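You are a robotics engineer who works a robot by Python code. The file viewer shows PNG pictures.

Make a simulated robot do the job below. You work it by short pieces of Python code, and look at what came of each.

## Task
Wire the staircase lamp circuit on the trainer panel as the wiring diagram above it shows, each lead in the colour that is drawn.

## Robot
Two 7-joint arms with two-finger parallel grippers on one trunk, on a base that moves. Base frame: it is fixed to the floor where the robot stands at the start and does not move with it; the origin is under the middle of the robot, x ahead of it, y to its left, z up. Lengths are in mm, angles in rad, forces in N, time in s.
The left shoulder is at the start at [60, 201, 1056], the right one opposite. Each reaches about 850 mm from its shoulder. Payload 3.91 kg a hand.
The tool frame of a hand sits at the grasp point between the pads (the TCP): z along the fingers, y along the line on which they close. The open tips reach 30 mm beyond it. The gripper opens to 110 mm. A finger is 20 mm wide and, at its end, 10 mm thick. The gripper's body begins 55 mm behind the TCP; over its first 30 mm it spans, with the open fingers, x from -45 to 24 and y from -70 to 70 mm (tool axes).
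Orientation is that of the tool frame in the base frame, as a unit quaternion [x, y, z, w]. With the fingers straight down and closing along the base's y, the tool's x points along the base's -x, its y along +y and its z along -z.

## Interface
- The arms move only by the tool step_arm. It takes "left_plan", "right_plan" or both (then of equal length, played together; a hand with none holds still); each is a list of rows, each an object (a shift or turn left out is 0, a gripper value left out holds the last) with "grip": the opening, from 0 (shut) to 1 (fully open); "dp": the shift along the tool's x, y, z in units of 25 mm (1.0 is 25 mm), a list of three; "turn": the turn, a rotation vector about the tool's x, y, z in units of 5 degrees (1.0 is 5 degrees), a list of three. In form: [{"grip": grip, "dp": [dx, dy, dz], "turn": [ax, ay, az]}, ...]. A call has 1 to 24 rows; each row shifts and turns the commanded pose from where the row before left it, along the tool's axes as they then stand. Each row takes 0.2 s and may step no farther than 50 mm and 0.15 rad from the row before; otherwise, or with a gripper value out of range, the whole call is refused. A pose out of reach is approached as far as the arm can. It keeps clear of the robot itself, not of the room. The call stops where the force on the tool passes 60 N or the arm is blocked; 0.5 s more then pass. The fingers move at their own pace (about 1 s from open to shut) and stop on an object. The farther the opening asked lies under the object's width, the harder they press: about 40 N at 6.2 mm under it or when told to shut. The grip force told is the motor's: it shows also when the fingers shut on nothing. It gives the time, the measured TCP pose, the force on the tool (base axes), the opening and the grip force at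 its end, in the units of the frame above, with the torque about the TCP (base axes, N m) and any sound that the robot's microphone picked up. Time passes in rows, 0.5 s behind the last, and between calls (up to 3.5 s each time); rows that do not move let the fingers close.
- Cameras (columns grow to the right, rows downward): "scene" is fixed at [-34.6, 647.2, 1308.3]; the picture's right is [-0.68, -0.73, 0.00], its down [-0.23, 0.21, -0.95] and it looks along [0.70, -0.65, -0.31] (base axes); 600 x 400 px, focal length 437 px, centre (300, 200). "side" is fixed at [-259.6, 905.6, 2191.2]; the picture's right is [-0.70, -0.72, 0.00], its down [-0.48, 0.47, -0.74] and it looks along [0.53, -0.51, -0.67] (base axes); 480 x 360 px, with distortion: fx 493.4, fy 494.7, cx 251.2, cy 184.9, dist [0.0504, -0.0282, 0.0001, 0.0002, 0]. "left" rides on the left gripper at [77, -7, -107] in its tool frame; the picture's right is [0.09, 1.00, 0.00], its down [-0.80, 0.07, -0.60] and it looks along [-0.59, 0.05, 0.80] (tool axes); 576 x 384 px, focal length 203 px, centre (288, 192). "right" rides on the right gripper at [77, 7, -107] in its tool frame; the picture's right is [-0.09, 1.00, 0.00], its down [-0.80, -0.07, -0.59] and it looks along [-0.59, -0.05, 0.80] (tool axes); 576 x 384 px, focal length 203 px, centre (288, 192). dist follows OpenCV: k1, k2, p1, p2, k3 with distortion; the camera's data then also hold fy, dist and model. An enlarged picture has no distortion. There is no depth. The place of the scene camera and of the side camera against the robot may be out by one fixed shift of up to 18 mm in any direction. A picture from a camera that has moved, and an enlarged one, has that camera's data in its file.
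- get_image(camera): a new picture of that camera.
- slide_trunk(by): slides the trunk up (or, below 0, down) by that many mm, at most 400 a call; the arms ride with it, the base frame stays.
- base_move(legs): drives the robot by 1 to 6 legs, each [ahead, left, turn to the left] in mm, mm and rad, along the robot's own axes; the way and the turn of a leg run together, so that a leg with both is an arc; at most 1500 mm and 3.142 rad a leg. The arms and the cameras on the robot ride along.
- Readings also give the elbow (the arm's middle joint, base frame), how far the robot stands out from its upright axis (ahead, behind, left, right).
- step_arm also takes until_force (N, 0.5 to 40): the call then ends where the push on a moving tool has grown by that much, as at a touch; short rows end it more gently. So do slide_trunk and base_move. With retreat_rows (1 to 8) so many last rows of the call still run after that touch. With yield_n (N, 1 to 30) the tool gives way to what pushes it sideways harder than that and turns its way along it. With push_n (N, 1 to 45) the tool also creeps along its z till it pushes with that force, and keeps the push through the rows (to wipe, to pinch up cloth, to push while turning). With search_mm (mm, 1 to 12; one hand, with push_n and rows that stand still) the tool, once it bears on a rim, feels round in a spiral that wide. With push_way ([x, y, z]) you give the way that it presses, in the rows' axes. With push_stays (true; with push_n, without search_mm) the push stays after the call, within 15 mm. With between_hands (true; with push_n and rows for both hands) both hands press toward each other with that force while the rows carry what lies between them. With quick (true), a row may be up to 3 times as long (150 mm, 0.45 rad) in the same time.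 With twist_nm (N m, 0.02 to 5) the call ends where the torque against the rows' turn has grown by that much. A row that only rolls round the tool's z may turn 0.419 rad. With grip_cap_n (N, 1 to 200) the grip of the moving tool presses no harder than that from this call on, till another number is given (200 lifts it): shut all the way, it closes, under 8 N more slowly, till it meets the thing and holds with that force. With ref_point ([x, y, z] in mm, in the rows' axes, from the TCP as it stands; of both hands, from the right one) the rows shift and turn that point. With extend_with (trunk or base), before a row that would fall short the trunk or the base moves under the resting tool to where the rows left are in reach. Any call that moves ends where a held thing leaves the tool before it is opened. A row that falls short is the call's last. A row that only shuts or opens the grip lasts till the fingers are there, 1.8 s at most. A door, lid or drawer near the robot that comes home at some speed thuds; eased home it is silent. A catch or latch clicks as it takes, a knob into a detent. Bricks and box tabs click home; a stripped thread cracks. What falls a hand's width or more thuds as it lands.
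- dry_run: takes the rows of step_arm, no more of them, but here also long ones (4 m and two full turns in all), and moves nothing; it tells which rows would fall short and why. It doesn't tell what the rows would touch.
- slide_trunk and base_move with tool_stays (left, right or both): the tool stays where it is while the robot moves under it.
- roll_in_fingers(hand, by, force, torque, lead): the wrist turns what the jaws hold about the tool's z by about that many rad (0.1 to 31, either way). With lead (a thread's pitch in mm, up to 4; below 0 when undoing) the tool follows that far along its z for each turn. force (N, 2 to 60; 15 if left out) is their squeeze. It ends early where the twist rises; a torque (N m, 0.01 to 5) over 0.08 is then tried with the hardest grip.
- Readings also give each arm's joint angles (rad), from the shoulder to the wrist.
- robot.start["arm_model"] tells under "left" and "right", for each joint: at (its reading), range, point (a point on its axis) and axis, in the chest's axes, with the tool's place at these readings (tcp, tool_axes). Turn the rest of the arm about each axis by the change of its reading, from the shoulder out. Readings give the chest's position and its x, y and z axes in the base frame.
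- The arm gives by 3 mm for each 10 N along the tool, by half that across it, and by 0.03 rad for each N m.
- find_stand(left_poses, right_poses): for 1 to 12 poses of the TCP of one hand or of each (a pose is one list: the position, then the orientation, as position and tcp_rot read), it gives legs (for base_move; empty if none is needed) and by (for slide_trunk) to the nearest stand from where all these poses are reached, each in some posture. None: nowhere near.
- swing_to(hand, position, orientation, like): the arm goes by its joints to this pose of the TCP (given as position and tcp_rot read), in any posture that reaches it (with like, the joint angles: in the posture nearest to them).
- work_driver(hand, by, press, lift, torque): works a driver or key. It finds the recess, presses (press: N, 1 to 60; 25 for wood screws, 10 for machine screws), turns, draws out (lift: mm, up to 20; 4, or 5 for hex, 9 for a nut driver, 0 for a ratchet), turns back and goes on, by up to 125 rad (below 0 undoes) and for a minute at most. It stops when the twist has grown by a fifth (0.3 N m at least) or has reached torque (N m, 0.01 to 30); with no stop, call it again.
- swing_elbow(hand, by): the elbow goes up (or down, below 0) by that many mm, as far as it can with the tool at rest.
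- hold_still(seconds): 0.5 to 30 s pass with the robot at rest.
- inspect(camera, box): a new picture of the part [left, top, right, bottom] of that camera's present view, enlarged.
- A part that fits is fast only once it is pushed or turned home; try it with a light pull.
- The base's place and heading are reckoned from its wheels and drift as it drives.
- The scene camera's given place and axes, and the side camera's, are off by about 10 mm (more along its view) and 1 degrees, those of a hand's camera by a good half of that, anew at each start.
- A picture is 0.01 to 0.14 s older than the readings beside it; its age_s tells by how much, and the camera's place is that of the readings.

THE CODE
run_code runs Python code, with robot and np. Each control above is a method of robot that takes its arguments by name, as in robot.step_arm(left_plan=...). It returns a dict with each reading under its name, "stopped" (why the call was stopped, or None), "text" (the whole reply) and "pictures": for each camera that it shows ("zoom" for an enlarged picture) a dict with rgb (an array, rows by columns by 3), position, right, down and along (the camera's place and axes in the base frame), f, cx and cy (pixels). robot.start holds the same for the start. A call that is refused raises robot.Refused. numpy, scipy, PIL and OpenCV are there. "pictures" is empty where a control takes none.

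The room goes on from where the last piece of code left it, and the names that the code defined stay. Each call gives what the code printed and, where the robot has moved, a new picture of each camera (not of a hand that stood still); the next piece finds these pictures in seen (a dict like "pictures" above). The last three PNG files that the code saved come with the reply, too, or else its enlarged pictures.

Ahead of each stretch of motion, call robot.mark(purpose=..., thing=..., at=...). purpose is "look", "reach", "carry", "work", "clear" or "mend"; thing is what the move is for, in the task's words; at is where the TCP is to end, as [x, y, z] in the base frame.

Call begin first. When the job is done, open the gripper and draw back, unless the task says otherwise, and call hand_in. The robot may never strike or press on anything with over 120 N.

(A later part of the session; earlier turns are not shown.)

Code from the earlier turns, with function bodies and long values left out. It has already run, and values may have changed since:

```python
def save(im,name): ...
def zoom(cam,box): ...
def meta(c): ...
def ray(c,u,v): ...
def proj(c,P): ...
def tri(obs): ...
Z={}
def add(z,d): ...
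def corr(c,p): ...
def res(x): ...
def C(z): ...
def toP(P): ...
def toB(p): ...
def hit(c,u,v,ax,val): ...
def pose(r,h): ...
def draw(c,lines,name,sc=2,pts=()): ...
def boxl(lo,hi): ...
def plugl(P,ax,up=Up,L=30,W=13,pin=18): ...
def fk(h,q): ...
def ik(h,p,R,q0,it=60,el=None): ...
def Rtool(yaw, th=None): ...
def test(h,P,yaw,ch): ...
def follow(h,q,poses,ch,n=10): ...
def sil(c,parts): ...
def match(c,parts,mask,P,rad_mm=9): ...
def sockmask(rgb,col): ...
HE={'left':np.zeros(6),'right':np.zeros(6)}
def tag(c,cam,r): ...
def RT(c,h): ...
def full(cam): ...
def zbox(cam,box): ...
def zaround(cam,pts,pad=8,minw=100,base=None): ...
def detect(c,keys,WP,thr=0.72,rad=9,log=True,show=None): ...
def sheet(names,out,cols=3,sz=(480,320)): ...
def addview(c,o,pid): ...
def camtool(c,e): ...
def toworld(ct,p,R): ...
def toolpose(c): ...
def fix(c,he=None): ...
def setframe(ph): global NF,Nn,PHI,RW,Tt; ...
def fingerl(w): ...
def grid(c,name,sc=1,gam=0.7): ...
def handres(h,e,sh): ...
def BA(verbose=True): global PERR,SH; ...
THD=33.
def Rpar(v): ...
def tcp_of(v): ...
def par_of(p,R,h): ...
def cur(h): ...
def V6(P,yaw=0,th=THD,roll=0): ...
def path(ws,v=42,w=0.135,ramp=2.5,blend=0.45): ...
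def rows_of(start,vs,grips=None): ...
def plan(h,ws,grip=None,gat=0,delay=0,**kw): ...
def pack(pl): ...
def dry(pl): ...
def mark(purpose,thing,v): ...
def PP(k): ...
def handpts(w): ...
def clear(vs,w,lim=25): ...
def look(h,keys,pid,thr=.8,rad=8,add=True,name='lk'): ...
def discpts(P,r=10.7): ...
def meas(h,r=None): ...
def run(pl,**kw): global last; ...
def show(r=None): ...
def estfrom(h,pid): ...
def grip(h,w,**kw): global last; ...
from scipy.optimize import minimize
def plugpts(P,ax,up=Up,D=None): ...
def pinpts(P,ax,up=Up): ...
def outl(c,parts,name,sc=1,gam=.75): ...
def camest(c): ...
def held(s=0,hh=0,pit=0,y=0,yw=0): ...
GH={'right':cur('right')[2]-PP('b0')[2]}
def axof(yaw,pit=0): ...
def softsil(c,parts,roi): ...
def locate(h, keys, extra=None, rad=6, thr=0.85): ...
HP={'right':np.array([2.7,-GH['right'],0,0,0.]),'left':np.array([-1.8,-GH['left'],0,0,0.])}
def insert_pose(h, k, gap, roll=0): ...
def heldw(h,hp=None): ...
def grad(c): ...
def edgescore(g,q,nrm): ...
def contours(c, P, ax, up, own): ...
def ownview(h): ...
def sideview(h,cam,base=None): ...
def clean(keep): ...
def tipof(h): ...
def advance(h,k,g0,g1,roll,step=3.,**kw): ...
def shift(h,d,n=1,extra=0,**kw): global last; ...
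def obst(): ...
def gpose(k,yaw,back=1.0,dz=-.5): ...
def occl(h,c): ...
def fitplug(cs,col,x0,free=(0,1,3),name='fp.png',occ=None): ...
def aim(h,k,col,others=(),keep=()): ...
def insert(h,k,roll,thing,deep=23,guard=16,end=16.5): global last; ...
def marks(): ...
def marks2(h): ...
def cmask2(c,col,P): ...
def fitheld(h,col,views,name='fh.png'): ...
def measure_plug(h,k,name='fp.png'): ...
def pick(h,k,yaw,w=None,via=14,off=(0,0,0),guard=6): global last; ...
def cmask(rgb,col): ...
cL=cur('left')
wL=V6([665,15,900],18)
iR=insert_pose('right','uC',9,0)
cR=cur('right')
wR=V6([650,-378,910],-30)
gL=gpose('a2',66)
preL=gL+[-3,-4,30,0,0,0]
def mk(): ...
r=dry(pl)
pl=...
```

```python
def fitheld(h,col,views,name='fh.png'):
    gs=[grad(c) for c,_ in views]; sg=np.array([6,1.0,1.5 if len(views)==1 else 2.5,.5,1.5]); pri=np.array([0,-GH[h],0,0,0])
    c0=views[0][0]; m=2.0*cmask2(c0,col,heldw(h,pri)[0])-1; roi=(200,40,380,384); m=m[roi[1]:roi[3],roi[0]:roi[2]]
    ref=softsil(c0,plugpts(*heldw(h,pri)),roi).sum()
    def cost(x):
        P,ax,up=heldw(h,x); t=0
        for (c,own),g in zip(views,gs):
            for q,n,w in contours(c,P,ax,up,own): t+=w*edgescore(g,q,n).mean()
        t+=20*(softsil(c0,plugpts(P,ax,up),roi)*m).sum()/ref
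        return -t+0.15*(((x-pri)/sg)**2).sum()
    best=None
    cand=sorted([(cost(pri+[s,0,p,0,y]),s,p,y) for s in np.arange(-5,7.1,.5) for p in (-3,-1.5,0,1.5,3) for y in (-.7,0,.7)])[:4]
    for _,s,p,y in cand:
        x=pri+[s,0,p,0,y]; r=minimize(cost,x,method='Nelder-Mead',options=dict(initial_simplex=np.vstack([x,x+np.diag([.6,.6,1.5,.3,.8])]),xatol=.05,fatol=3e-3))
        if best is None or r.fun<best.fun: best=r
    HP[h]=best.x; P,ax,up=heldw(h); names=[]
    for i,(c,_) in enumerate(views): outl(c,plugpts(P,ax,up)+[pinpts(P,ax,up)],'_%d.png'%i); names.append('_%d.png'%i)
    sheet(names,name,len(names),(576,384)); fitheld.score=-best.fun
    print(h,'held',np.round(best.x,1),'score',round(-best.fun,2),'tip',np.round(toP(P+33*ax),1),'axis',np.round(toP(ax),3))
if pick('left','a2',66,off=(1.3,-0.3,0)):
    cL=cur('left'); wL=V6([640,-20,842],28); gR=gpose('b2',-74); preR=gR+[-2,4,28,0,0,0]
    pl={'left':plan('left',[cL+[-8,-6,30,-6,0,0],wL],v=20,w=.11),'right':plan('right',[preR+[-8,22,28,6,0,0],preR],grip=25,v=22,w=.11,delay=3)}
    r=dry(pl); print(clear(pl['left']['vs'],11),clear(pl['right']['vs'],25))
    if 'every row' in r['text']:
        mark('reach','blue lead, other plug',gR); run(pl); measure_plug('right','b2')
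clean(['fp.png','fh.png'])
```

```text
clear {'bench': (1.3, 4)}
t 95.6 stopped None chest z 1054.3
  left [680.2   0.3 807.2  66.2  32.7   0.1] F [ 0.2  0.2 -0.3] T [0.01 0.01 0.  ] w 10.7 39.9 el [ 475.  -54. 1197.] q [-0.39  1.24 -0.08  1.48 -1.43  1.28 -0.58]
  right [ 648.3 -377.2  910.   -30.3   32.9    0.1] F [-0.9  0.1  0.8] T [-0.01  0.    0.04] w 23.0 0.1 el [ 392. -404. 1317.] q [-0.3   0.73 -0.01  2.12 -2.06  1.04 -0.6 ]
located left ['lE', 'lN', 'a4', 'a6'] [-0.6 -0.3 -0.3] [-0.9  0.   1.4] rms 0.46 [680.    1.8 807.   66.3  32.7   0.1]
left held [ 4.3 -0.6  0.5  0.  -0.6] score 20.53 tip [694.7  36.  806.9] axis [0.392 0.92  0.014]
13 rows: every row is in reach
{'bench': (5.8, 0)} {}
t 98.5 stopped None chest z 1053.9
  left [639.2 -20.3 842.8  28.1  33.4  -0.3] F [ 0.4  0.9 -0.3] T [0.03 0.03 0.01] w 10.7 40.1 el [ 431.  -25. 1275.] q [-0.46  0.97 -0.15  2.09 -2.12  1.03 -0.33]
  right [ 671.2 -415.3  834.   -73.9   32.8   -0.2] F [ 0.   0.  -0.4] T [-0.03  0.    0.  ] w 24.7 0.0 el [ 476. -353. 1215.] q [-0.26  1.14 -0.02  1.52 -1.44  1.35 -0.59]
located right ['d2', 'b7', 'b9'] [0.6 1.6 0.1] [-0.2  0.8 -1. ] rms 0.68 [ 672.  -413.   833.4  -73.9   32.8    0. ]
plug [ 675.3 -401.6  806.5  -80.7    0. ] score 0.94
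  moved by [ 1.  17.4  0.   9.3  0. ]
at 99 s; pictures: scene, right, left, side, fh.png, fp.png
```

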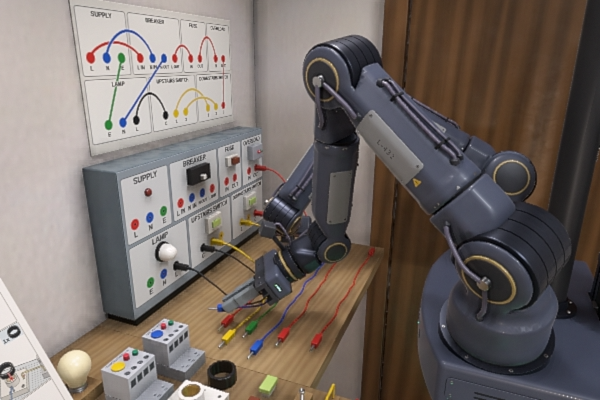

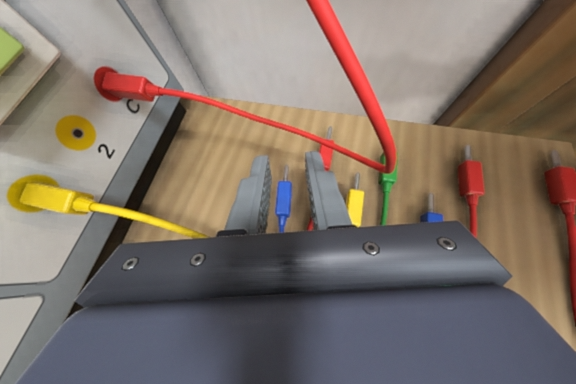

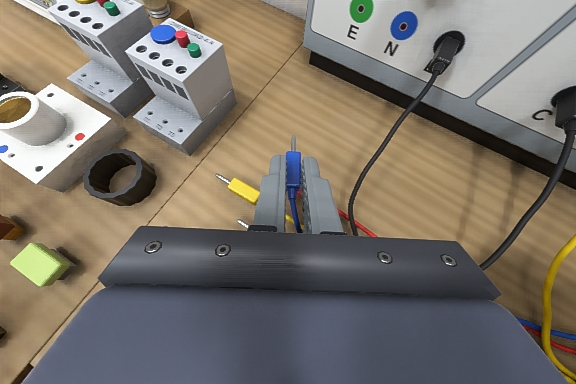

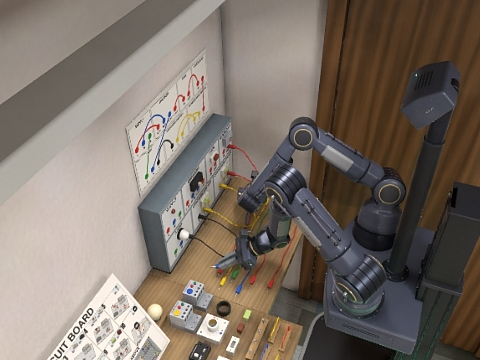

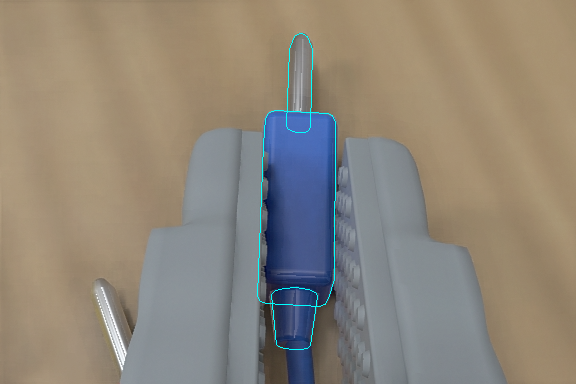

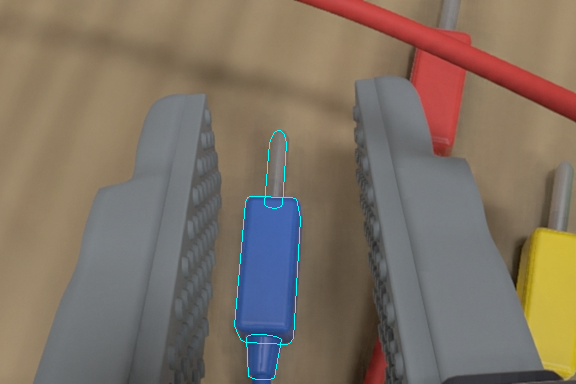

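```python
mark('reach','blue lead, other plug',gpose('b2',-77))
if pick('right','b2',-77):
    cR=cur('right'); cL=cur('left')
    wsR=[cR+[-12,8,36,5,0,0],V6([560,-368,846],-42),V6([565,-345,935],-25)]
    wsL=[V6([600,-22,842],28),V6([555,-25,846],26),V6([575,-30,925],18)]
    pl={'right':plan('right',wsR,v=22,w=.11,blend=.35),'left':plan('left',wsL,v=18,delay=1,blend=.35)}
    r=dry(pl); print(clear(pl['left']['vs'],11),clear(pl['right']['vs'],11),len(pl['left']['vs']),len(pl['right']['vs']))
    if 'every row' in r['text']:
        mark('carry','blue lead',wsR[-1]); run(pl)
        Z['s']=zbox('scene',[150,170,390,330]); save(Z['s']['rgb'],'z.png')
clean(['fh.png','z.png'])
```

```text
clear {'bench': (1.2, 4)}
t 101.0 stopped None chest z 1053.9
  left [639.1 -20.2 842.8  28.2  33.4  -0.3] F [ 0.5  0.4 -0.6] T [-0.   -0.01  0.01] w 10.7 39.7 el [ 431.  -25. 1275.] q [-0.46  0.97 -0.15  2.09 -2.12  1.03 -0.33]
  right [ 676.9 -400.8  806.1  -77.    33.    -0.3] F [-0.4  0.3  0.7] T [0.03 0.01 0.  ] w 10.8 40.1 el [ 489. -338. 1186.] q [-0.26  1.24 -0.01  1.41 -1.4   1.38 -0.58]
located right ['d2', 'b7', 'b4', 'b3'] [0.2 0.4 0.6] [-1.3  1.6 -0.8] rms 0.6 [ 676.6 -400.6  806.2  -77.    32.9   -0. ]
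right held [ 0.9 -0.   0.2  0.  -0.7] score 17.52 tip [ 684.7 -433.5  806.4] axis [ 0.238 -0.971  0.004]
13 rows: every row is in reach
{} {'bench': (5.4, 0)} 12 13
t 104.0 stopped None chest z 1053.9
  left [576.7 -29.1 923.8  17.6  32.8   0.2] F [ 0.6 -0.4 -0.3] T [-0.01  0.    0.  ] w 10.7 40.2 el [ 348.   16. 1349.] q [-0.57  0.63 -0.13  2.39 -2.15  1.01 -0.44]
  right [ 564.6 -346.5  937.3  -25.    33.5    0. ] F [-0.  -0.8  0. ] T [-0.01  0.   -0.01] w 10.7 39.7 el [ 342. -401. 1351.] q [-0.46  0.57  0.03  2.39 -1.98  1.1  -0.53]
at 104 s; pictures: scene, right, left, side, fh.png, z.png
```

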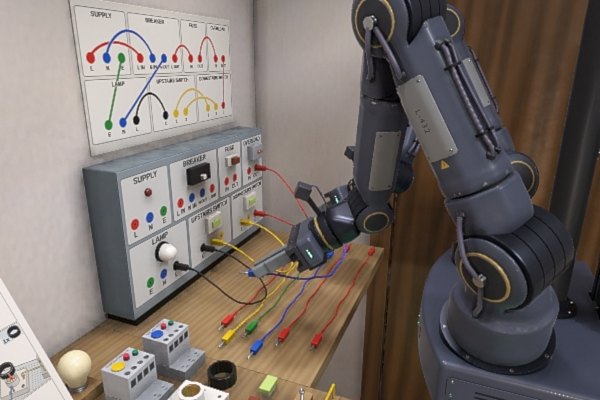

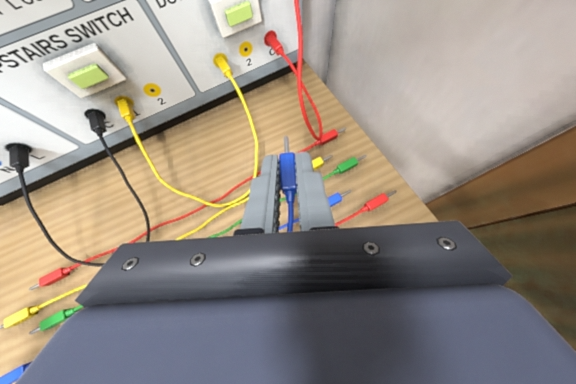

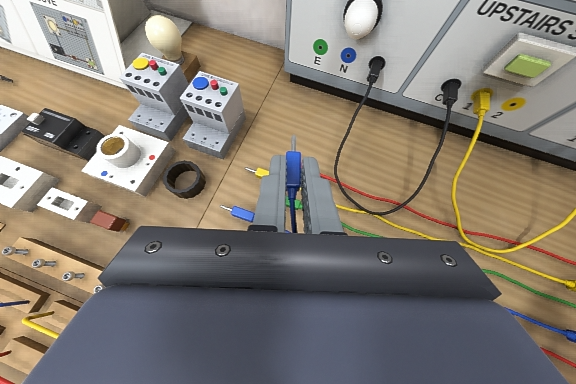

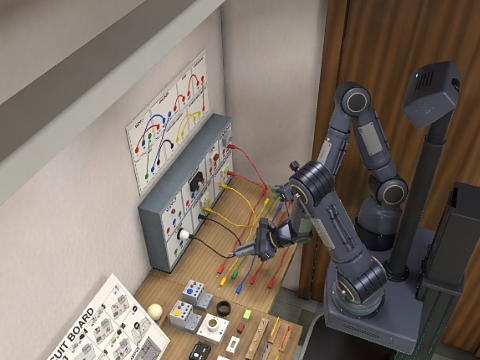

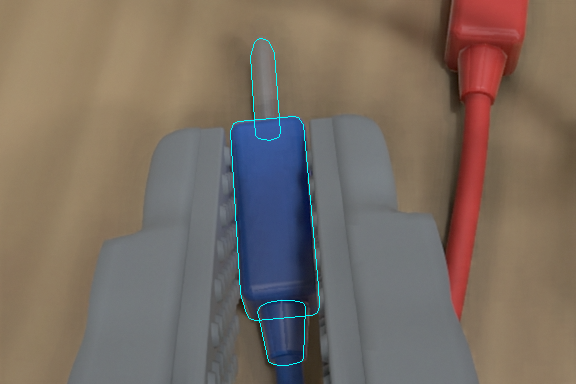

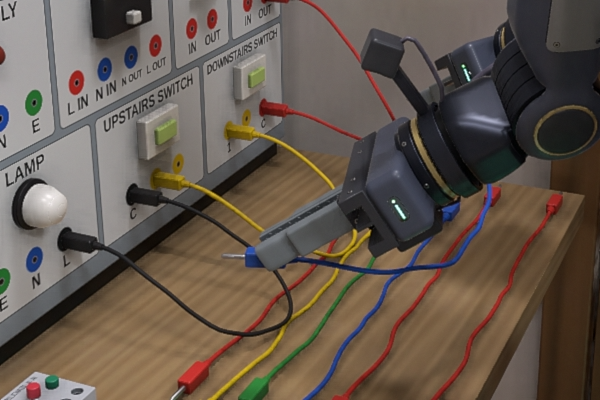

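```python
iL=insert_pose('left','lN',9,0); wR=V6([690,-240,1000],-5)
pl={'left':plan('left',[iL+[-70,0,22,4,0,0],iL+[-25,0,0,0,0,0],iL],v=28),'right':plan('right',[wR],v=26)}
r=dry(pl); print(clear(pl['left']['vs'],11),clear(pl['right']['vs'],11))
if 'every row' in r['text']:
    mark('carry','blue lead to lamp N',insert_pose('left','lN',-18,0)); run(pl)
    aim('left','lN','blue',['scene'])
    # bulb outline against the finger at the plug's home pose
    c=sideview('left','scene'); p,R=tcp_of(insert_pose('left','lN',-19,0))
    parts=[np.array(np.meshgrid((-10,10),(s*5.5,s*15.5),(-30,30))).reshape(3,-1).T@R.T+p for s in (-1,1)]
    sph=np.random.randn(400,3); sph=sph/np.linalg.norm(sph,axis=1)[:,None]*15.5+toB(PP('lN')+[-24,0,50])
    outl(c,parts+[sph],'z.png')
```

```text
9 rows: every row is in reach
{'bulb': (15.4, 8), 'plug_lL': (17.5, 8)} {}
t 106.4 stopped None chest z 1053.9
  left [750.2 -34.6 874.9  -0.3  33.5  -0.2] F [ 0.2 -0.1 -0.3] T [0.04 0.02 0.01] w 10.7 40.5 el [ 431.   48. 1281.] q [-0.21  0.85 -0.15  1.87 -2.74  0.6  -0.48]
  right [ 689.9 -240.   999.8   -5.2   32.5    0.1] F [-1.2 -0.1 -0.1] T [0.02 0.   0.  ] w 10.6 40.4 el [ 351. -397. 1346.] q [-0.46  0.6   0.05  1.97 -1.96  0.77 -1.02]
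located left ['lE', 'u2'] [ 0.1  1.  -0.8] [ 1.4  0.9 -0.3] rms 0.54 [751.1 -33.1 874.6  -0.3  33.3  -0.3]
left held [ 4.4 -0.6  0.8 -0.  -0.6] score 21.89 tip [788.5 -33.  874.1] axis [1.    0.004 0.008]
  tip-socket lN [-9.8  1.9 -0.9]
at 106 s; pictures: scene, right, left, side, fh.png, z.png
```

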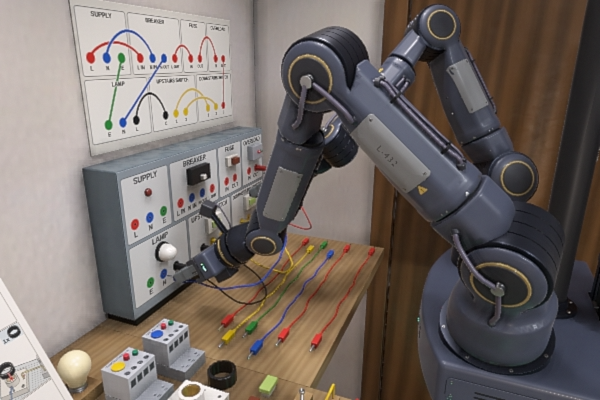

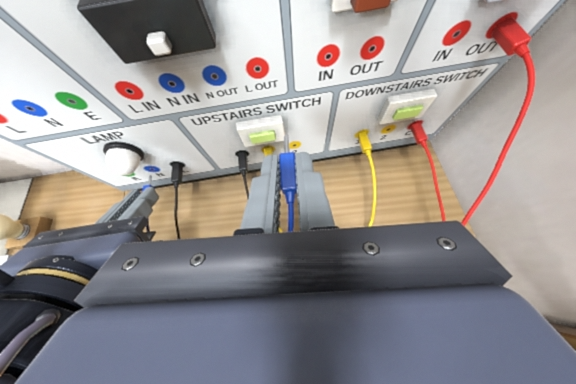

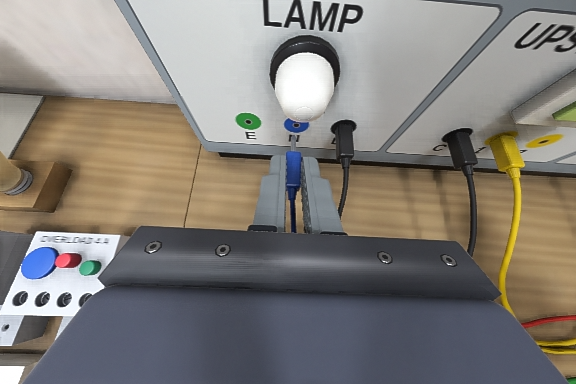

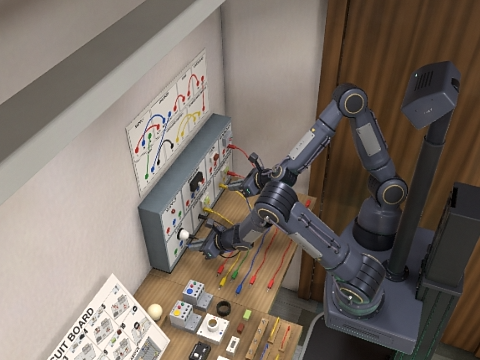

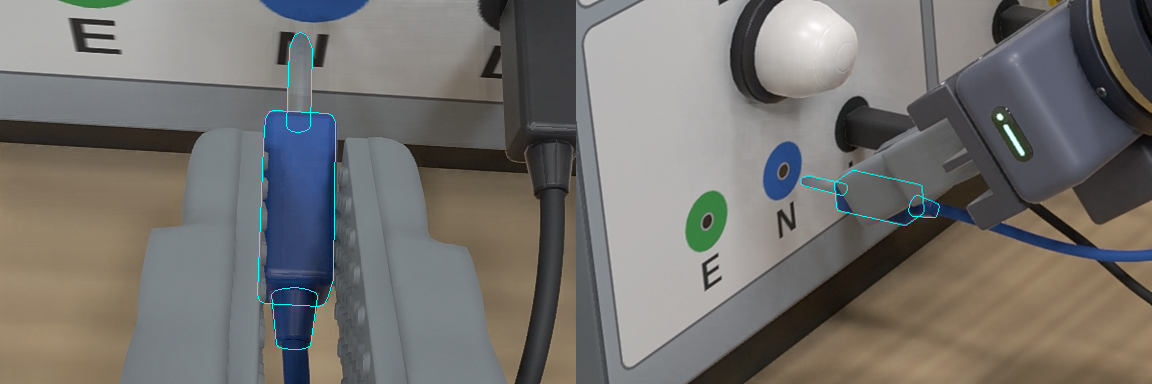

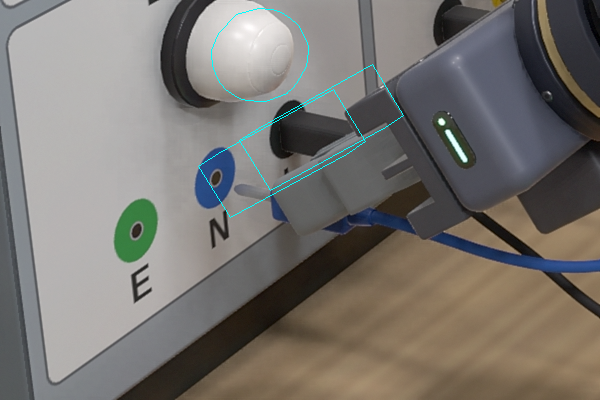

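```python
ok=insert('left','lN',0,'blue lead into lamp N')
```

```text
t 109.0 stopped None chest z 1054.1
  left [777.9 -36.1 876.7  -0.7  33.9   0.3] F [-0.3  1.6 -1.9] T [0.04 0.08 0.12] w 10.7 39.7 el [ 436.   44. 1275.] q [-0.22  0.89 -0.17  1.77 -2.7   0.52 -0.52]
  right [ 688.7 -240.   999.    -5.1   32.5    0.2] F [-0.4  0.3 -0.5] T [-0.01  0.    0.02] w 10.6 39.5 el [ 352. -395. 1346.] q [-0.46  0.6   0.05  1.96 -1.96  0.76 -1.02]
   ['heard: snap']
  tip-socket [17.  -1.3  0.8] OK
at 109 s; pictures: scene, left, side
```

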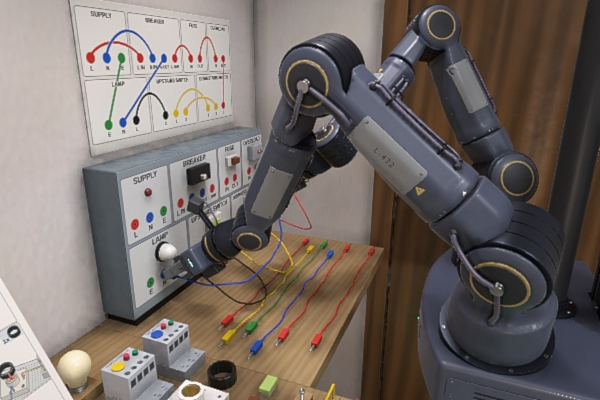

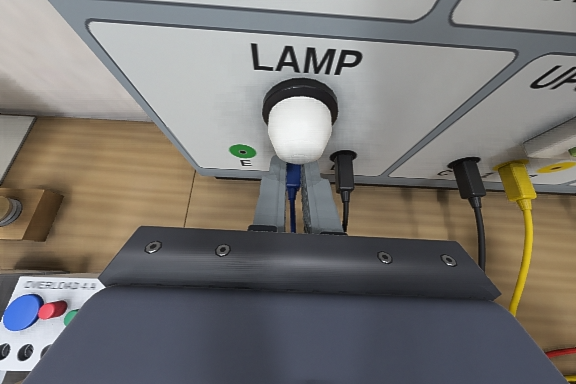

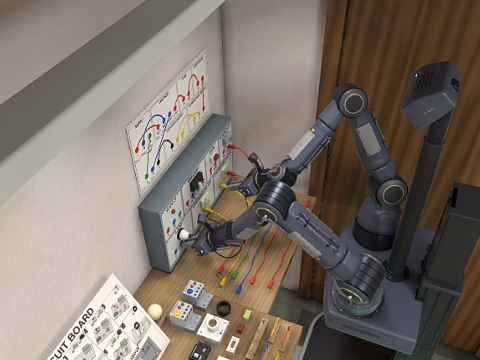

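```python
cL=cur('left'); wL=V6([625,28,900],25); iR=insert_pose('right','bNO',9,0)
def mk(): return {'left':plan('left',[cL+[-85,0,42,0,0,0],wL],v=28,blend=.45),'right':plan('right',[iR+[-28,-6,0,-1,0,0],iR],v=20,delay=4)}
pl=mk(); r=dry(pl); print(clear(pl['left']['vs'][1:],23),clear(pl['right']['vs'],11))
if 'every row' in r['text']:
    mark('clear','blue lead',wL); grip('left',22)
    pl=mk(); mark('carry','blue lead to breaker N OUT',insert_pose('right','bNO',-18,0)); run(pl)
    aim('right','bNO','blue',['scene'])
```

```text
11 rows: every row is in reach
{'bulb': (4.0, 0), 'plug_lL': (10.6, 0), 'plug_lN': (3.8, 0)} {'brk': (21.1, 10)}
t 110.0 stopped None chest z 1054.2
  left [776.9 -37.3 876.3  -0.6  33.9   0.3] F [ 0.7 -1.2 -0.4] T [-0.01  0.01  0.  ] w 21.7 0.0 el [ 434.   40. 1273.] q [-0.23  0.89 -0.17  1.77 -2.7   0.52 -0.52]
  right [ 688.2 -240.   999.5   -5.2   32.5    0.2] F [-0.2 -0.1 -1. ] T [-0.03 -0.02  0.01] w 10.6 39.3 el [ 349. -395. 1346.] q [-0.46  0.6   0.05  1.96 -1.96  0.77 -1.02]
t 113.2 stopped None chest z 1054.3
  left [625.4  28.5 899.5  24.7  33.4  -0.2] F [ 0.6  0.5 -0.4] T [ 0.02  0.06 -0.04] w 21.7 0.0 el [ 377.   27. 1325.] q [-0.42  0.7  -0.22  2.25 -2.24  0.93 -0.41]
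  right [ 757.  -185.2 1005.3   -0.7   33.4   -0.5] F [-0.2 -0.5 -0.2] T [ 0.01 -0.02  0.01] w 10.6 40.2 el [ 388. -366. 1320.] q [-0.47  0.76  0.06  1.66 -1.81  0.67 -1.28]
located right ['sL', 'sN', 'sE', 'bLI', 'bNI', 'bNO', 'bLO', 'fI', 'fO'] [0.1 0.  1.2] [-1.8 -1.1 -0.5] rms 0.38 [ 757.3 -184.8 1005.6   -0.7   33.4   -0.3]
right held [ 1.1 -0.3  2.8 -0.   0.3] score 26.22 tip [ 791.4 -185.4 1006.7] axis [ 0.999 -0.017  0.043]
  tip-socket bNO [-6.9  1.3  1.7]
at 113 s; pictures: scene, right, left, side, fh.png
```

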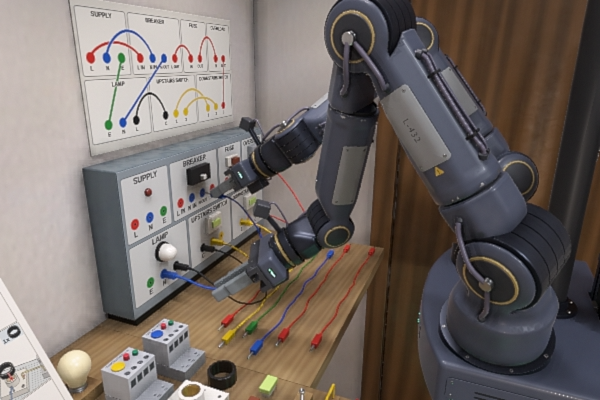

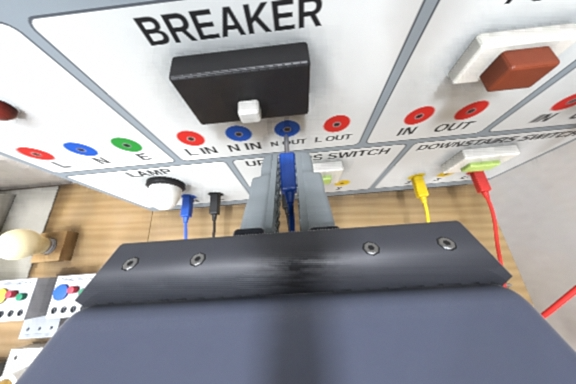

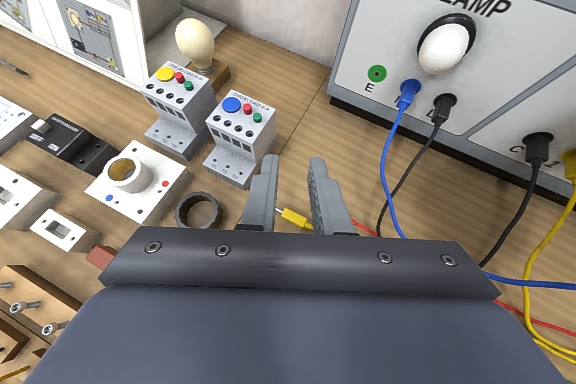

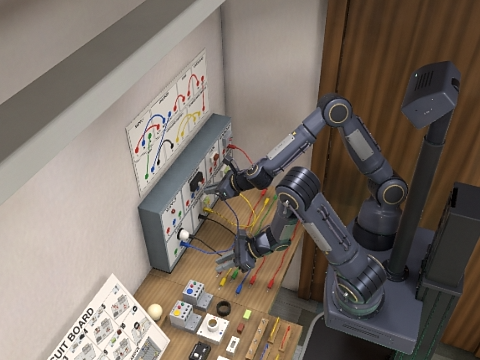

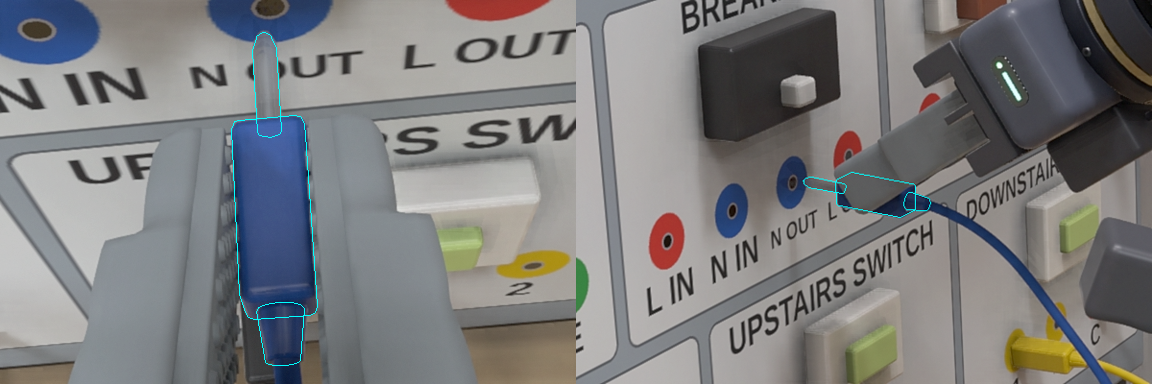

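```python
ok=insert('right','bNO',0,'blue lead into breaker N OUT')
Z['d']=zbox('side',[165,165,315,300]); Z['s']=zbox('scene',[150,170,390,330])
```

```text
t 115.8 stopped None chest z 1054.3
  left [625.6  28.2 899.9  24.7  33.4  -0.2] F [0.4 0.7 0.8] T [-0.01 -0.02  0.01] w 21.7 0.1 el [ 380.   26. 1328.] q [-0.42  0.7  -0.22  2.25 -2.24  0.92 -0.41]
  right [ 782.6 -188.3 1005.     0.4   35.4    0.1] F [2.  2.1 0.9] T [ 0.06 -0.09  0.01] w 10.6 40.7 el [ 400. -369. 1311.] q [-0.42  0.79  0.07  1.55 -1.7   0.61 -1.45]
   ['heard: snap']
  tip-socket [18.5 -1.6 -0.2] OK
at 116 s; pictures: scene, right, side, 449_zoom.png, 450_zoom.png
```

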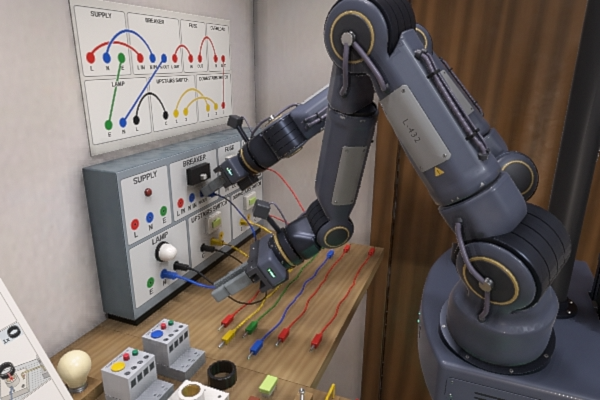

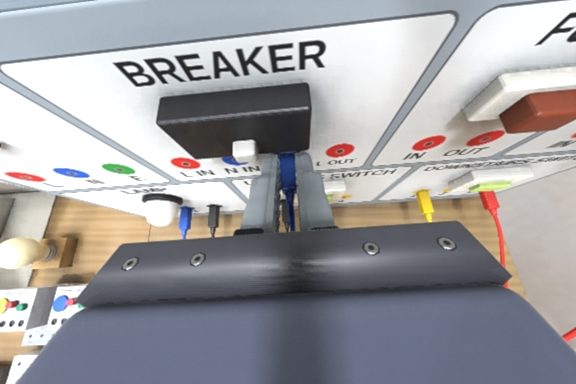

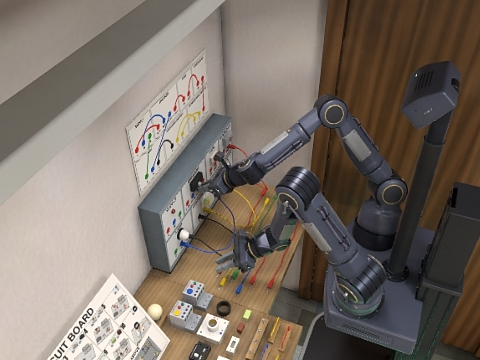

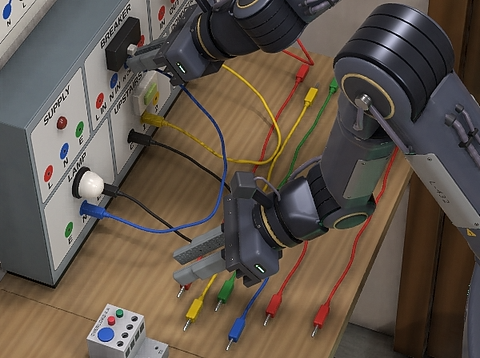

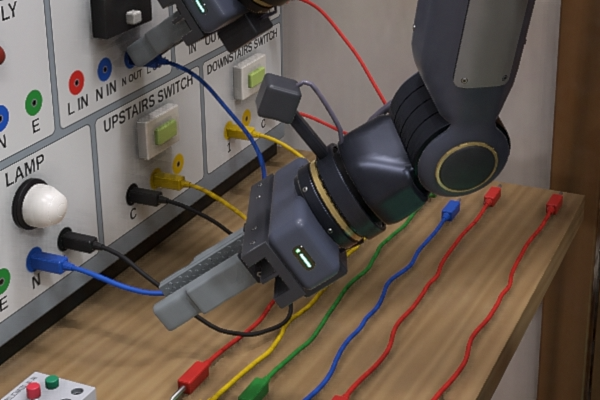

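```python
cR=cur('right'); wR=V6([600,-368,915],-30); gL=gpose('a4',72); preL=gL+[-3,-4,30,0,0,0]
def mk(): return {'right':plan('right',[cR+[-85,-8,40,0,0,0],V6([640,-330,1000],-15),wR],v=38,blend=.45),'left':plan('left',[preL+[-8,8,32,-12,0,0],preL],grip=25,v=22,w=.11,delay=3)}
pl=mk(); r=dry(pl); print(clear(pl['right']['vs'][2:],23),clear(pl['left']['vs']+[gL],25))
if 'every row' in r['text']:
    mark('clear','blue lead',wR); grip('right',22)
    pl=mk(); mark('reach','yellow lead (switch terminals 2)',gL); run(pl)
    measure_plug('left','a4'); Z['s']=zbox('scene',[150,170,390,350]); save(Z['s']['rgb'],'z.png'); clean(['fp.png','z.png'])
```

```text
13 rows: every row is in reach
{} {'bench': (1.3, 13)}
t 116.6 stopped None chest z 1054.3
  left [625.   28.4 900.2  24.7  33.4  -0.2] F [-0.  -0.1 -0.2] T [ 0.01  0.02 -0.01] w 21.7 0.1 el [ 376.   27. 1329.] q [-0.43  0.7  -0.22  2.25 -2.24  0.93 -0.41]
  right [ 780.5 -188.6 1004.3    0.4   36.    -0.1] F [ 1.  -0.5  0.1] T [ 0.02 -0.03  0.01] w 21.4 0.0 el [ 400. -369. 1311.] q [-0.42  0.79  0.07  1.55 -1.68  0.61 -1.47]
t 119.8 stopped None chest z 1055.4
  left [616.   10.6 835.   72.4  32.9   0.1] F [-0.4 -0.8  0.1] T [ 0.01 -0.02  0.01] w 24.8 0.1 el [ 450.  -60. 1239.] q [-0.49  1.13 -0.13  1.68 -1.29  1.29 -0.47]
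  right [ 598.1 -367.7  913.1  -30.1   32.8    0.2] F [ 0.5 -0.4  0. ] T [-0.01  0.01  0.03] w 21.4 0.1 el [ 376. -396. 1325.] q [-0.38  0.69 -0.02  2.28 -2.03  1.1  -0.49]
located left ['lE', 'a6'] [ 0.1 -0.4  0.3] [ 0.1 -0.3  0. ] rms 0.19 [616.8  11.  835.4  72.4  32.7  -0. ]
plug [619.5  15.8 806.6  89.7   0. ] score 0.98
  moved by [ 0.1 -0.1  0.  -0.3  0. ]
at 120 s; pictures: scene, right, left, side, fp.png, z.png
```

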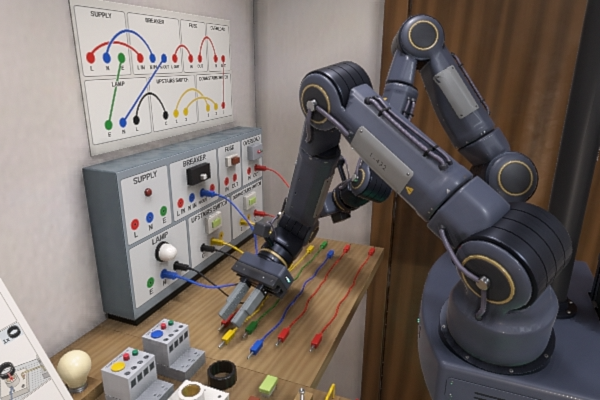

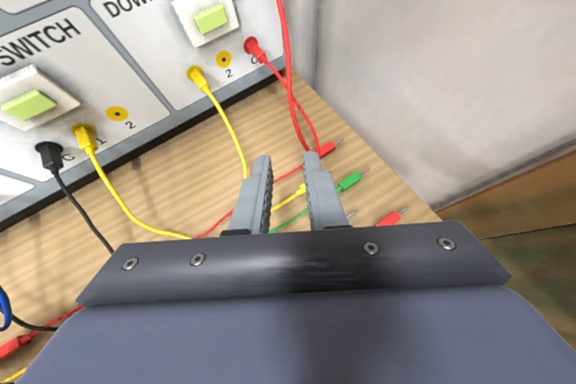

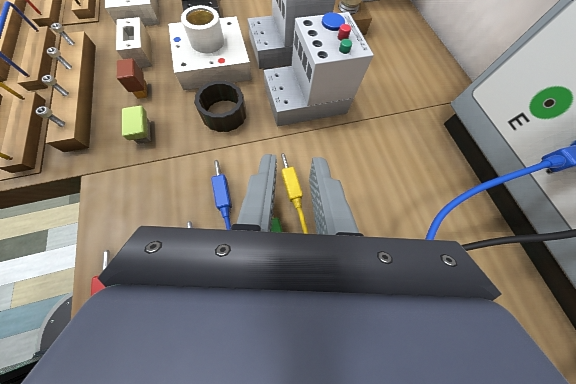

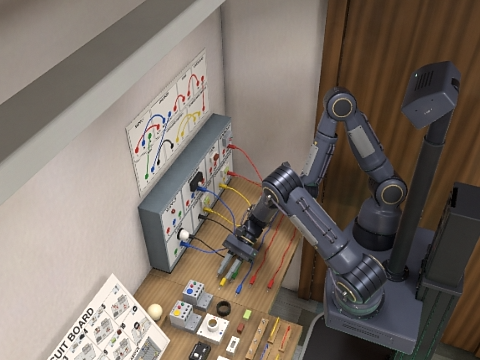

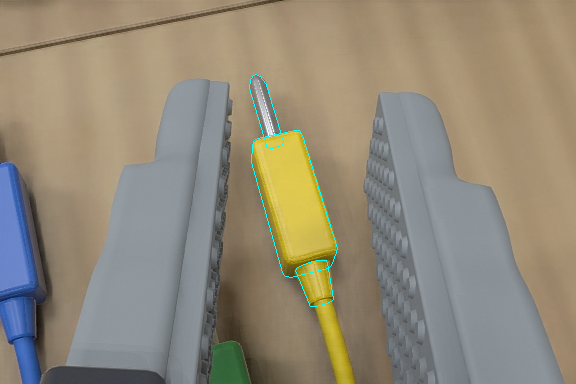

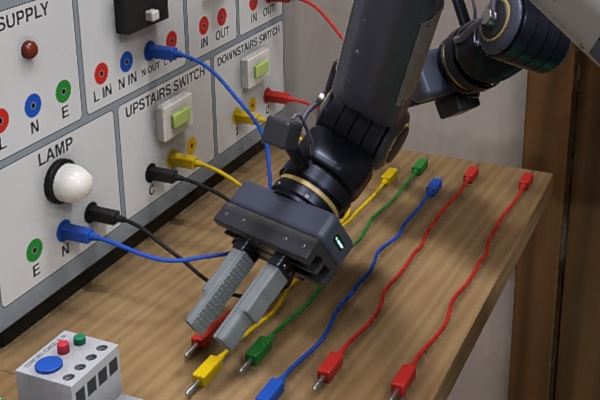

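```python
if pick('left','a4',73,off=(0.8,0,0)):
    cL=cur('left'); wL=V6([575,-24,852],27); gR=gpose('b4',-76); preR=gR+[-2,6,28,0,0,0]
    pl={'left':plan('left',[cL+[-10,-8,34,-6,0,0],wL],v=20,w=.12),'right':plan('right',[preR+[-8,20,30,6,0,0],preR],grip=24,v=22,w=.11,delay=3)}
    r=dry(pl); print(clear(pl['left']['vs'],11),clear(pl['right']['vs'],25))
    if 'every row' in r['text']:
        mark('reach','yellow lead, other plug',gR); run(pl); measure_plug('right','b4')
clean(['fp.png','fh.png'])
```

```text
clear {'bench': (1.3, 3)}
t 121.9 stopped None chest z 1055.4
  left [619.3  14.3 807.9  72.8  33.1  -0. ] F [ 0.6 -0.5  1.2] T [-0.01  0.    0.  ] w 10.8 39.8 el [ 459.  -66. 1220.] q [-0.46  1.2  -0.14  1.65 -1.31  1.26 -0.43]
  right [ 598.2 -367.9  913.   -30.1   32.8    0.2] F [-0.1  0.1  0. ] T [-0.04 -0.04  0.  ] w 21.4 0.0 el [ 376. -396. 1325.] q [-0.38  0.69 -0.02  2.28 -2.03  1.1  -0.49]
located left ['a6'] [ 0.4 -0.4 -0.3] [-0.  -0.1  0.1] rms 0.25 [619.9  14.7 807.4  72.8  32.9  -0. ]
left held [ 0.8 -0.9  0.2  0.1  0.4] score 21.03 tip [630.2  47.  806.7] axis [0.303 0.953 0.006]
13 rows: every row is in reach
{'bench': (6.1, 0)} {}
t 124.9 stopped None chest z 1055.8
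  left [576.1 -24.4 850.9  27.3  33.2  -0.2] F [-0.3  0.3  0.6] T [-0.02 -0.01  0.03] w 10.7 39.6 el [ 405.  -61. 1294.] q [-0.62  0.96 -0.2   2.29 -2.09  1.08 -0.15]
  right [ 616.  -398.1  835.5  -76.    33.    -0.1] F [-0.3 -0.3 -0.6] T [ 0.03  0.01 -0.03] w 23.9 0.1 el [ 464. -341. 1235.] q [-0.33  1.1  -0.02  1.69 -1.38  1.37 -0.45]
located right ['d2', 'b7', 'b5', 'b6', 'b9'] [ 0.2 -0.1  0.6] [-1.   2.5 -1.6] rms 0.93 [ 616.6 -396.9  835.9  -75.9   33.2   -0.1]
plug [ 618.3 -402.3  806.6  -83.5    0. ] score 0.98
  moved by [0.5 2.9 0.  6.5 0. ]
at 125 s; pictures: scene, right, left, side, fh.png, fp.png
```

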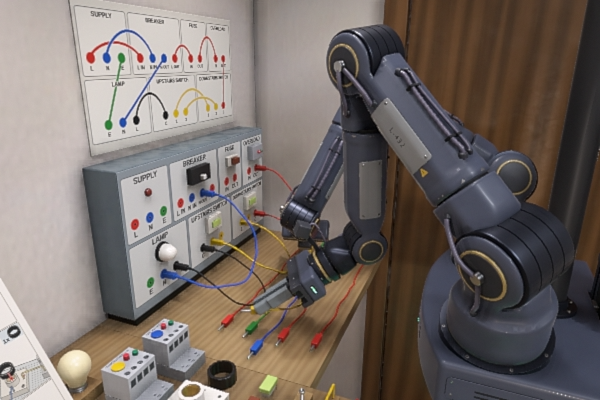

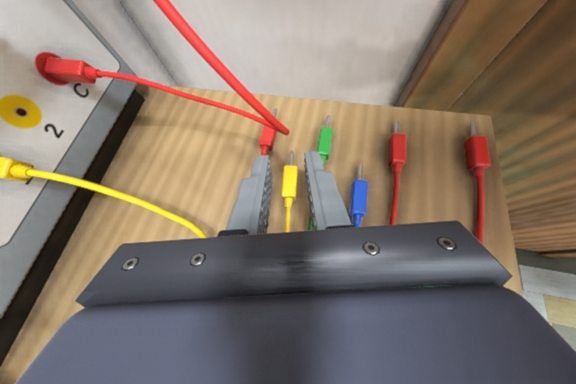

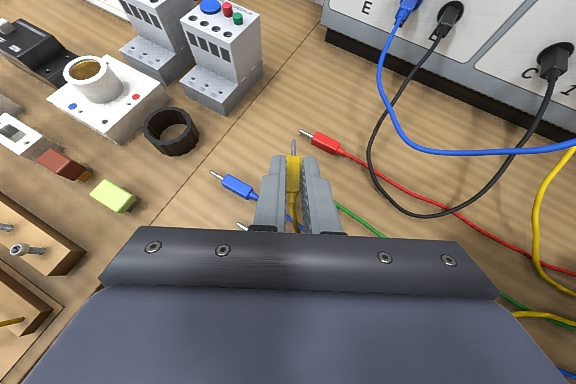

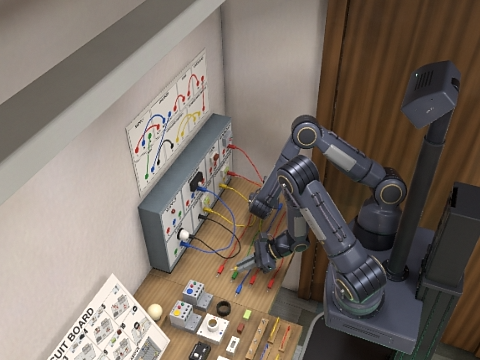

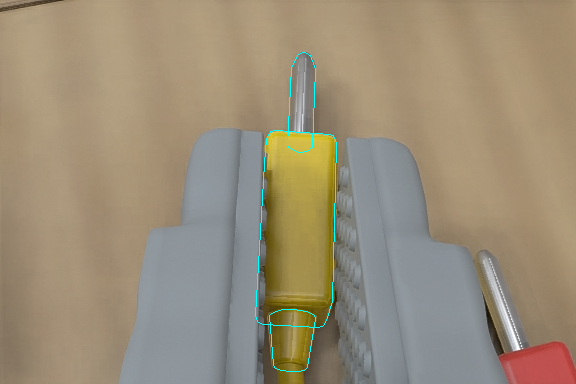

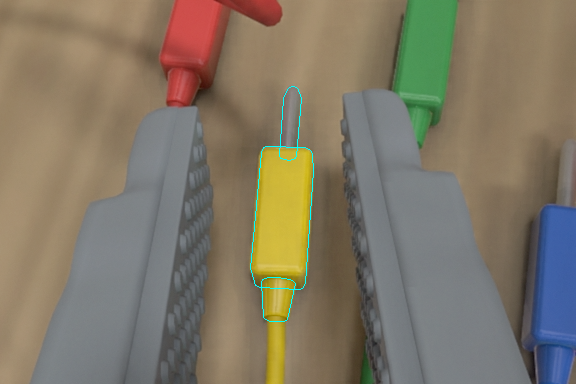

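```python
mark('reach','yellow lead, other plug',gpose('b4',-79))
if pick('right','b4',-79,w=21,off=(0.8,0,0)):
    cR=cur('right'); cL=cur('left'); iR=insert_pose('right','d2',9,-14)
    wsR=[cR+[-14,10,34,6,0,0],V6([555,-368,852],-48),V6([590,-355,935],-22),V6([700,-372,912],-4,THD,-12),iR+[-20,0,4,0,0,0],iR]
    pR=plan('right',wsR,v=26,w=.125,blend=.42); n=len(pR['vs'])
    pL=plan('left',[V6([560,-30,865],27),V6([570,-70,935],18),V6([590,-160,945],4)],v=17,delay=3,blend=.4)
    pl={'right':pR,'left':pL}
    for i in range(0,n,2):
        a=pL['vs'][min(i,len(pL['vs'])-1)]; b=pR['vs'][i]; wa=tcp_of(a); wb=tcp_of(b)
        print(i,np.round(a[:4]),np.round(b[:4]),'plugs',round(np.linalg.norm(a[:3]-b[:3])),'wrists',round(np.linalg.norm(wa[0]-205*wa[1][:,2]-wb[0]+205*wb[1][:,2])))
    r=dry(pl); print(clear(pl['left']['vs'],11),clear(pl['right']['vs'],11),len(pl['left']['vs']),len(pl['right']['vs']))
clean(['fh.png'])
```

```text
clear {'bench': (1.3, 4)}
t 127.1 stopped None chest z 1055.7
  left [576.  -24.3 850.8  27.3  33.2  -0.2] F [-0.5 -0.4 -1. ] T [-0.03 -0.03  0.04] w 10.7 39.8 el [ 405.  -61. 1294.] q [-0.62  0.96 -0.2   2.29 -2.09  1.08 -0.16]
  right [ 619.9 -402.6  805.7  -79.1   33.     0.3] F [ 0.1 -0.2  0.2] T [-0.01  0.    0.  ] w 10.5 39.9 el [ 477. -334. 1207.] q [-0.3   1.18 -0.04  1.61 -1.37  1.36 -0.41]
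located right ['b7', 'b5', 'b6', 'b9', 'b3'] [0.3 0.4 0.7] [-1.4  0.7 -0.7] rms 0.77 [ 620.6 -401.6  805.8  -79.    32.9    0.3]
right held [0.3 0.8 0.4 0.  0.3] score 19.49 tip [ 626.7 -434.3  806.8] axis [ 0.186 -0.982  0.009]
0 [576. -24. 851.  27.] [ 619. -400.  810.  -78.] plugs 381 wrists 205
2 [576. -24. 851.  27.] [ 600. -389.  839.  -70.] plugs 366 wrists 161
4 [566. -28. 860.  27.] [ 572. -376.  849.  -56.] plugs 348 wrists 123
6 [564. -44. 890.  24.] [ 565. -365.  873.  -42.] plugs 322 wrists 122
8 [568. -63. 919.  20.] [ 584. -359.  914.  -28.] plugs 296 wrists 143
10 [575. -93. 937.  14.] [ 628. -361.  927.  -16.] plugs 273 wrists 169
12 [ 583. -128.  941.    9.] [ 677. -369.  916.   -8.] plugs 260 wrists 192
14 [ 589. -156.  945.    5.] [ 719. -385.  894.   -2.] plugs 268 wrists 227
16 [ 590. -160.  945.    4.] [ 751. -397.  875.    0.] plugs 295 wrists 261
18 rows: every row is in reach
{} {'bench': (5.3, 0), 'plug_d1': (15.0, 17), 'dnsw': (21.5, 17), 'plug_dC': (17.3, 17)} 16 18
at 127 s; pictures: scene, right, side, fh.png
```

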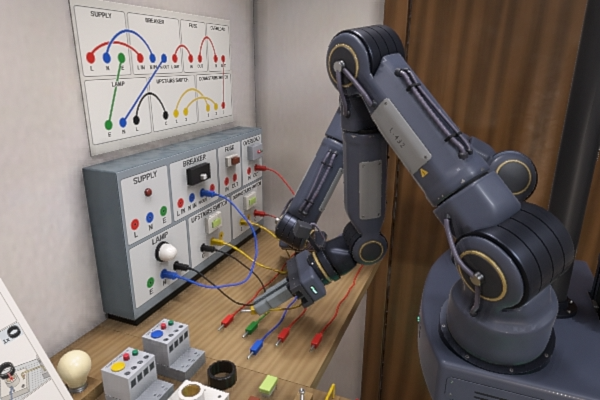

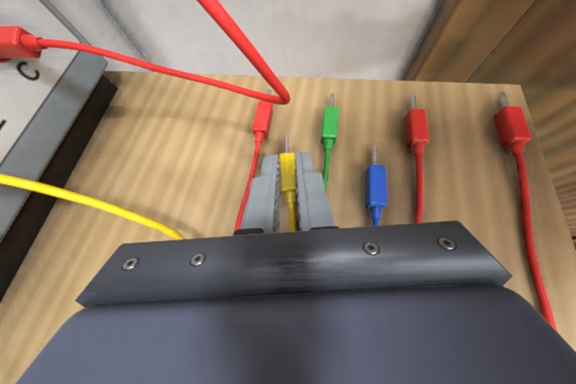

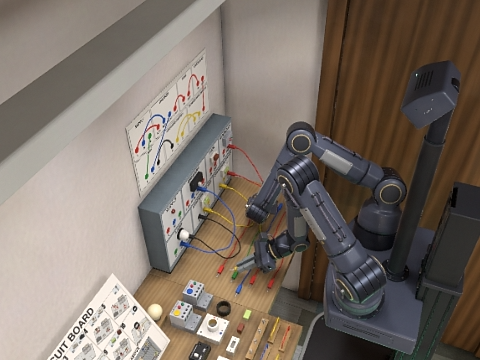

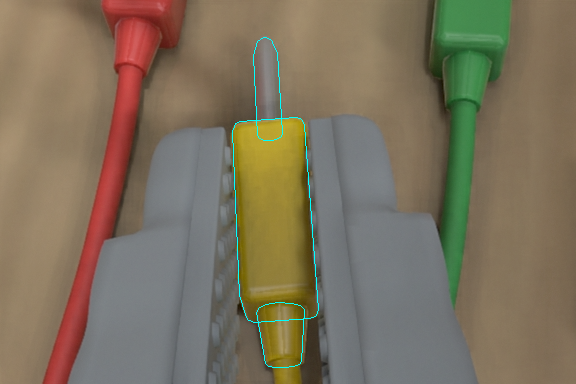

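```python
def wrists(pl):
    n=max(len(p['vs']) for p in pl.values()); o=[];o2=[]
    for i in range(n):
        v={h:(pl[h]['vs'][min(i,len(pl[h]['vs'])-1)] if h in pl else cur(h)) for h in HE}; w={h:tcp_of(v[h]) for h in HE}
        o.append(round(np.linalg.norm(w['left'][0]-205*w['left'][1][:,2]-w['right'][0]+205*w['right'][1][:,2]))); o2.append(round(np.linalg.norm(v['left'][:3]-v['right'][:3])))
    print('wrists',o,'\nplugs',o2); return min(o)
pL=plan('left',[V6([580,-32,868],8),V6([580,-62,935],5),V6([590,-160,945],3)],v=14,w=.1,blend=.4)
pl={'right':pR,'left':pL}; m=wrists(pl); r=dry(pl)
if m>150 and 'every row' in r['text']:
    mark('carry','yellow lead to downstairs switch 2',insert_pose('right','d2',-18,-14)); run(pl)
    aim('right','d2','yellow',['left'])
```

```text
wrists [208, 202, 188, 179, 172, 170, 173, 180, 186, 193, 200, 205, 213, 223, 237, 255, 264, 267] 
plugs [380, 373, 362, 351, 339, 329, 318, 306, 292, 280, 272, 267, 266, 268, 274, 287, 295, 298]
18 rows: every row is in reach
t 131.8 stopped None chest z 1055.2
  left [ 588.5 -160.8  944.4    2.8   33.     0.1] F [ 0.8  0.6 -0.9] T [-0.01  0.   -0.03] w 10.7 40.1 el [ 322.  -42. 1354.] q [-0.87  0.71 -0.17  2.22 -2.02  0.85 -0.58]
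  right [ 755.8 -400.1  874.     0.1   33.8  -14.2] F [-0.5  0.9  0.4] T [ 0.03 -0.    0.03] w 10.5 40.0 el [ 424. -432. 1278.] q [-0.11  0.83 -0.15  1.86 -2.69  0.64 -0.78]
located right ['u2', 'd2'] [0.2 0.4 0.1] [ 0.2  0.1 -0.1] rms 0.18 [ 755.3 -398.9  873.9    0.1   33.6  -14.1]
located left ['lE', 'u2', 'd2'] [0.2 0.3 0.4] [ 0.2 -0.4 -0.6] rms 0.29 [ 589.2 -160.3  945.     3.    32.9    0.1]
right held [0.7 0.1 0.8 0.  0.4] score 22.24 tip [ 788.9 -399.1  874.1] axis [ 1.    -0.004  0.005]
  tip-socket d2 [-9.3 -2.2 -1.1]
at 132 s; pictures: scene, right, left, side, fh.png
```

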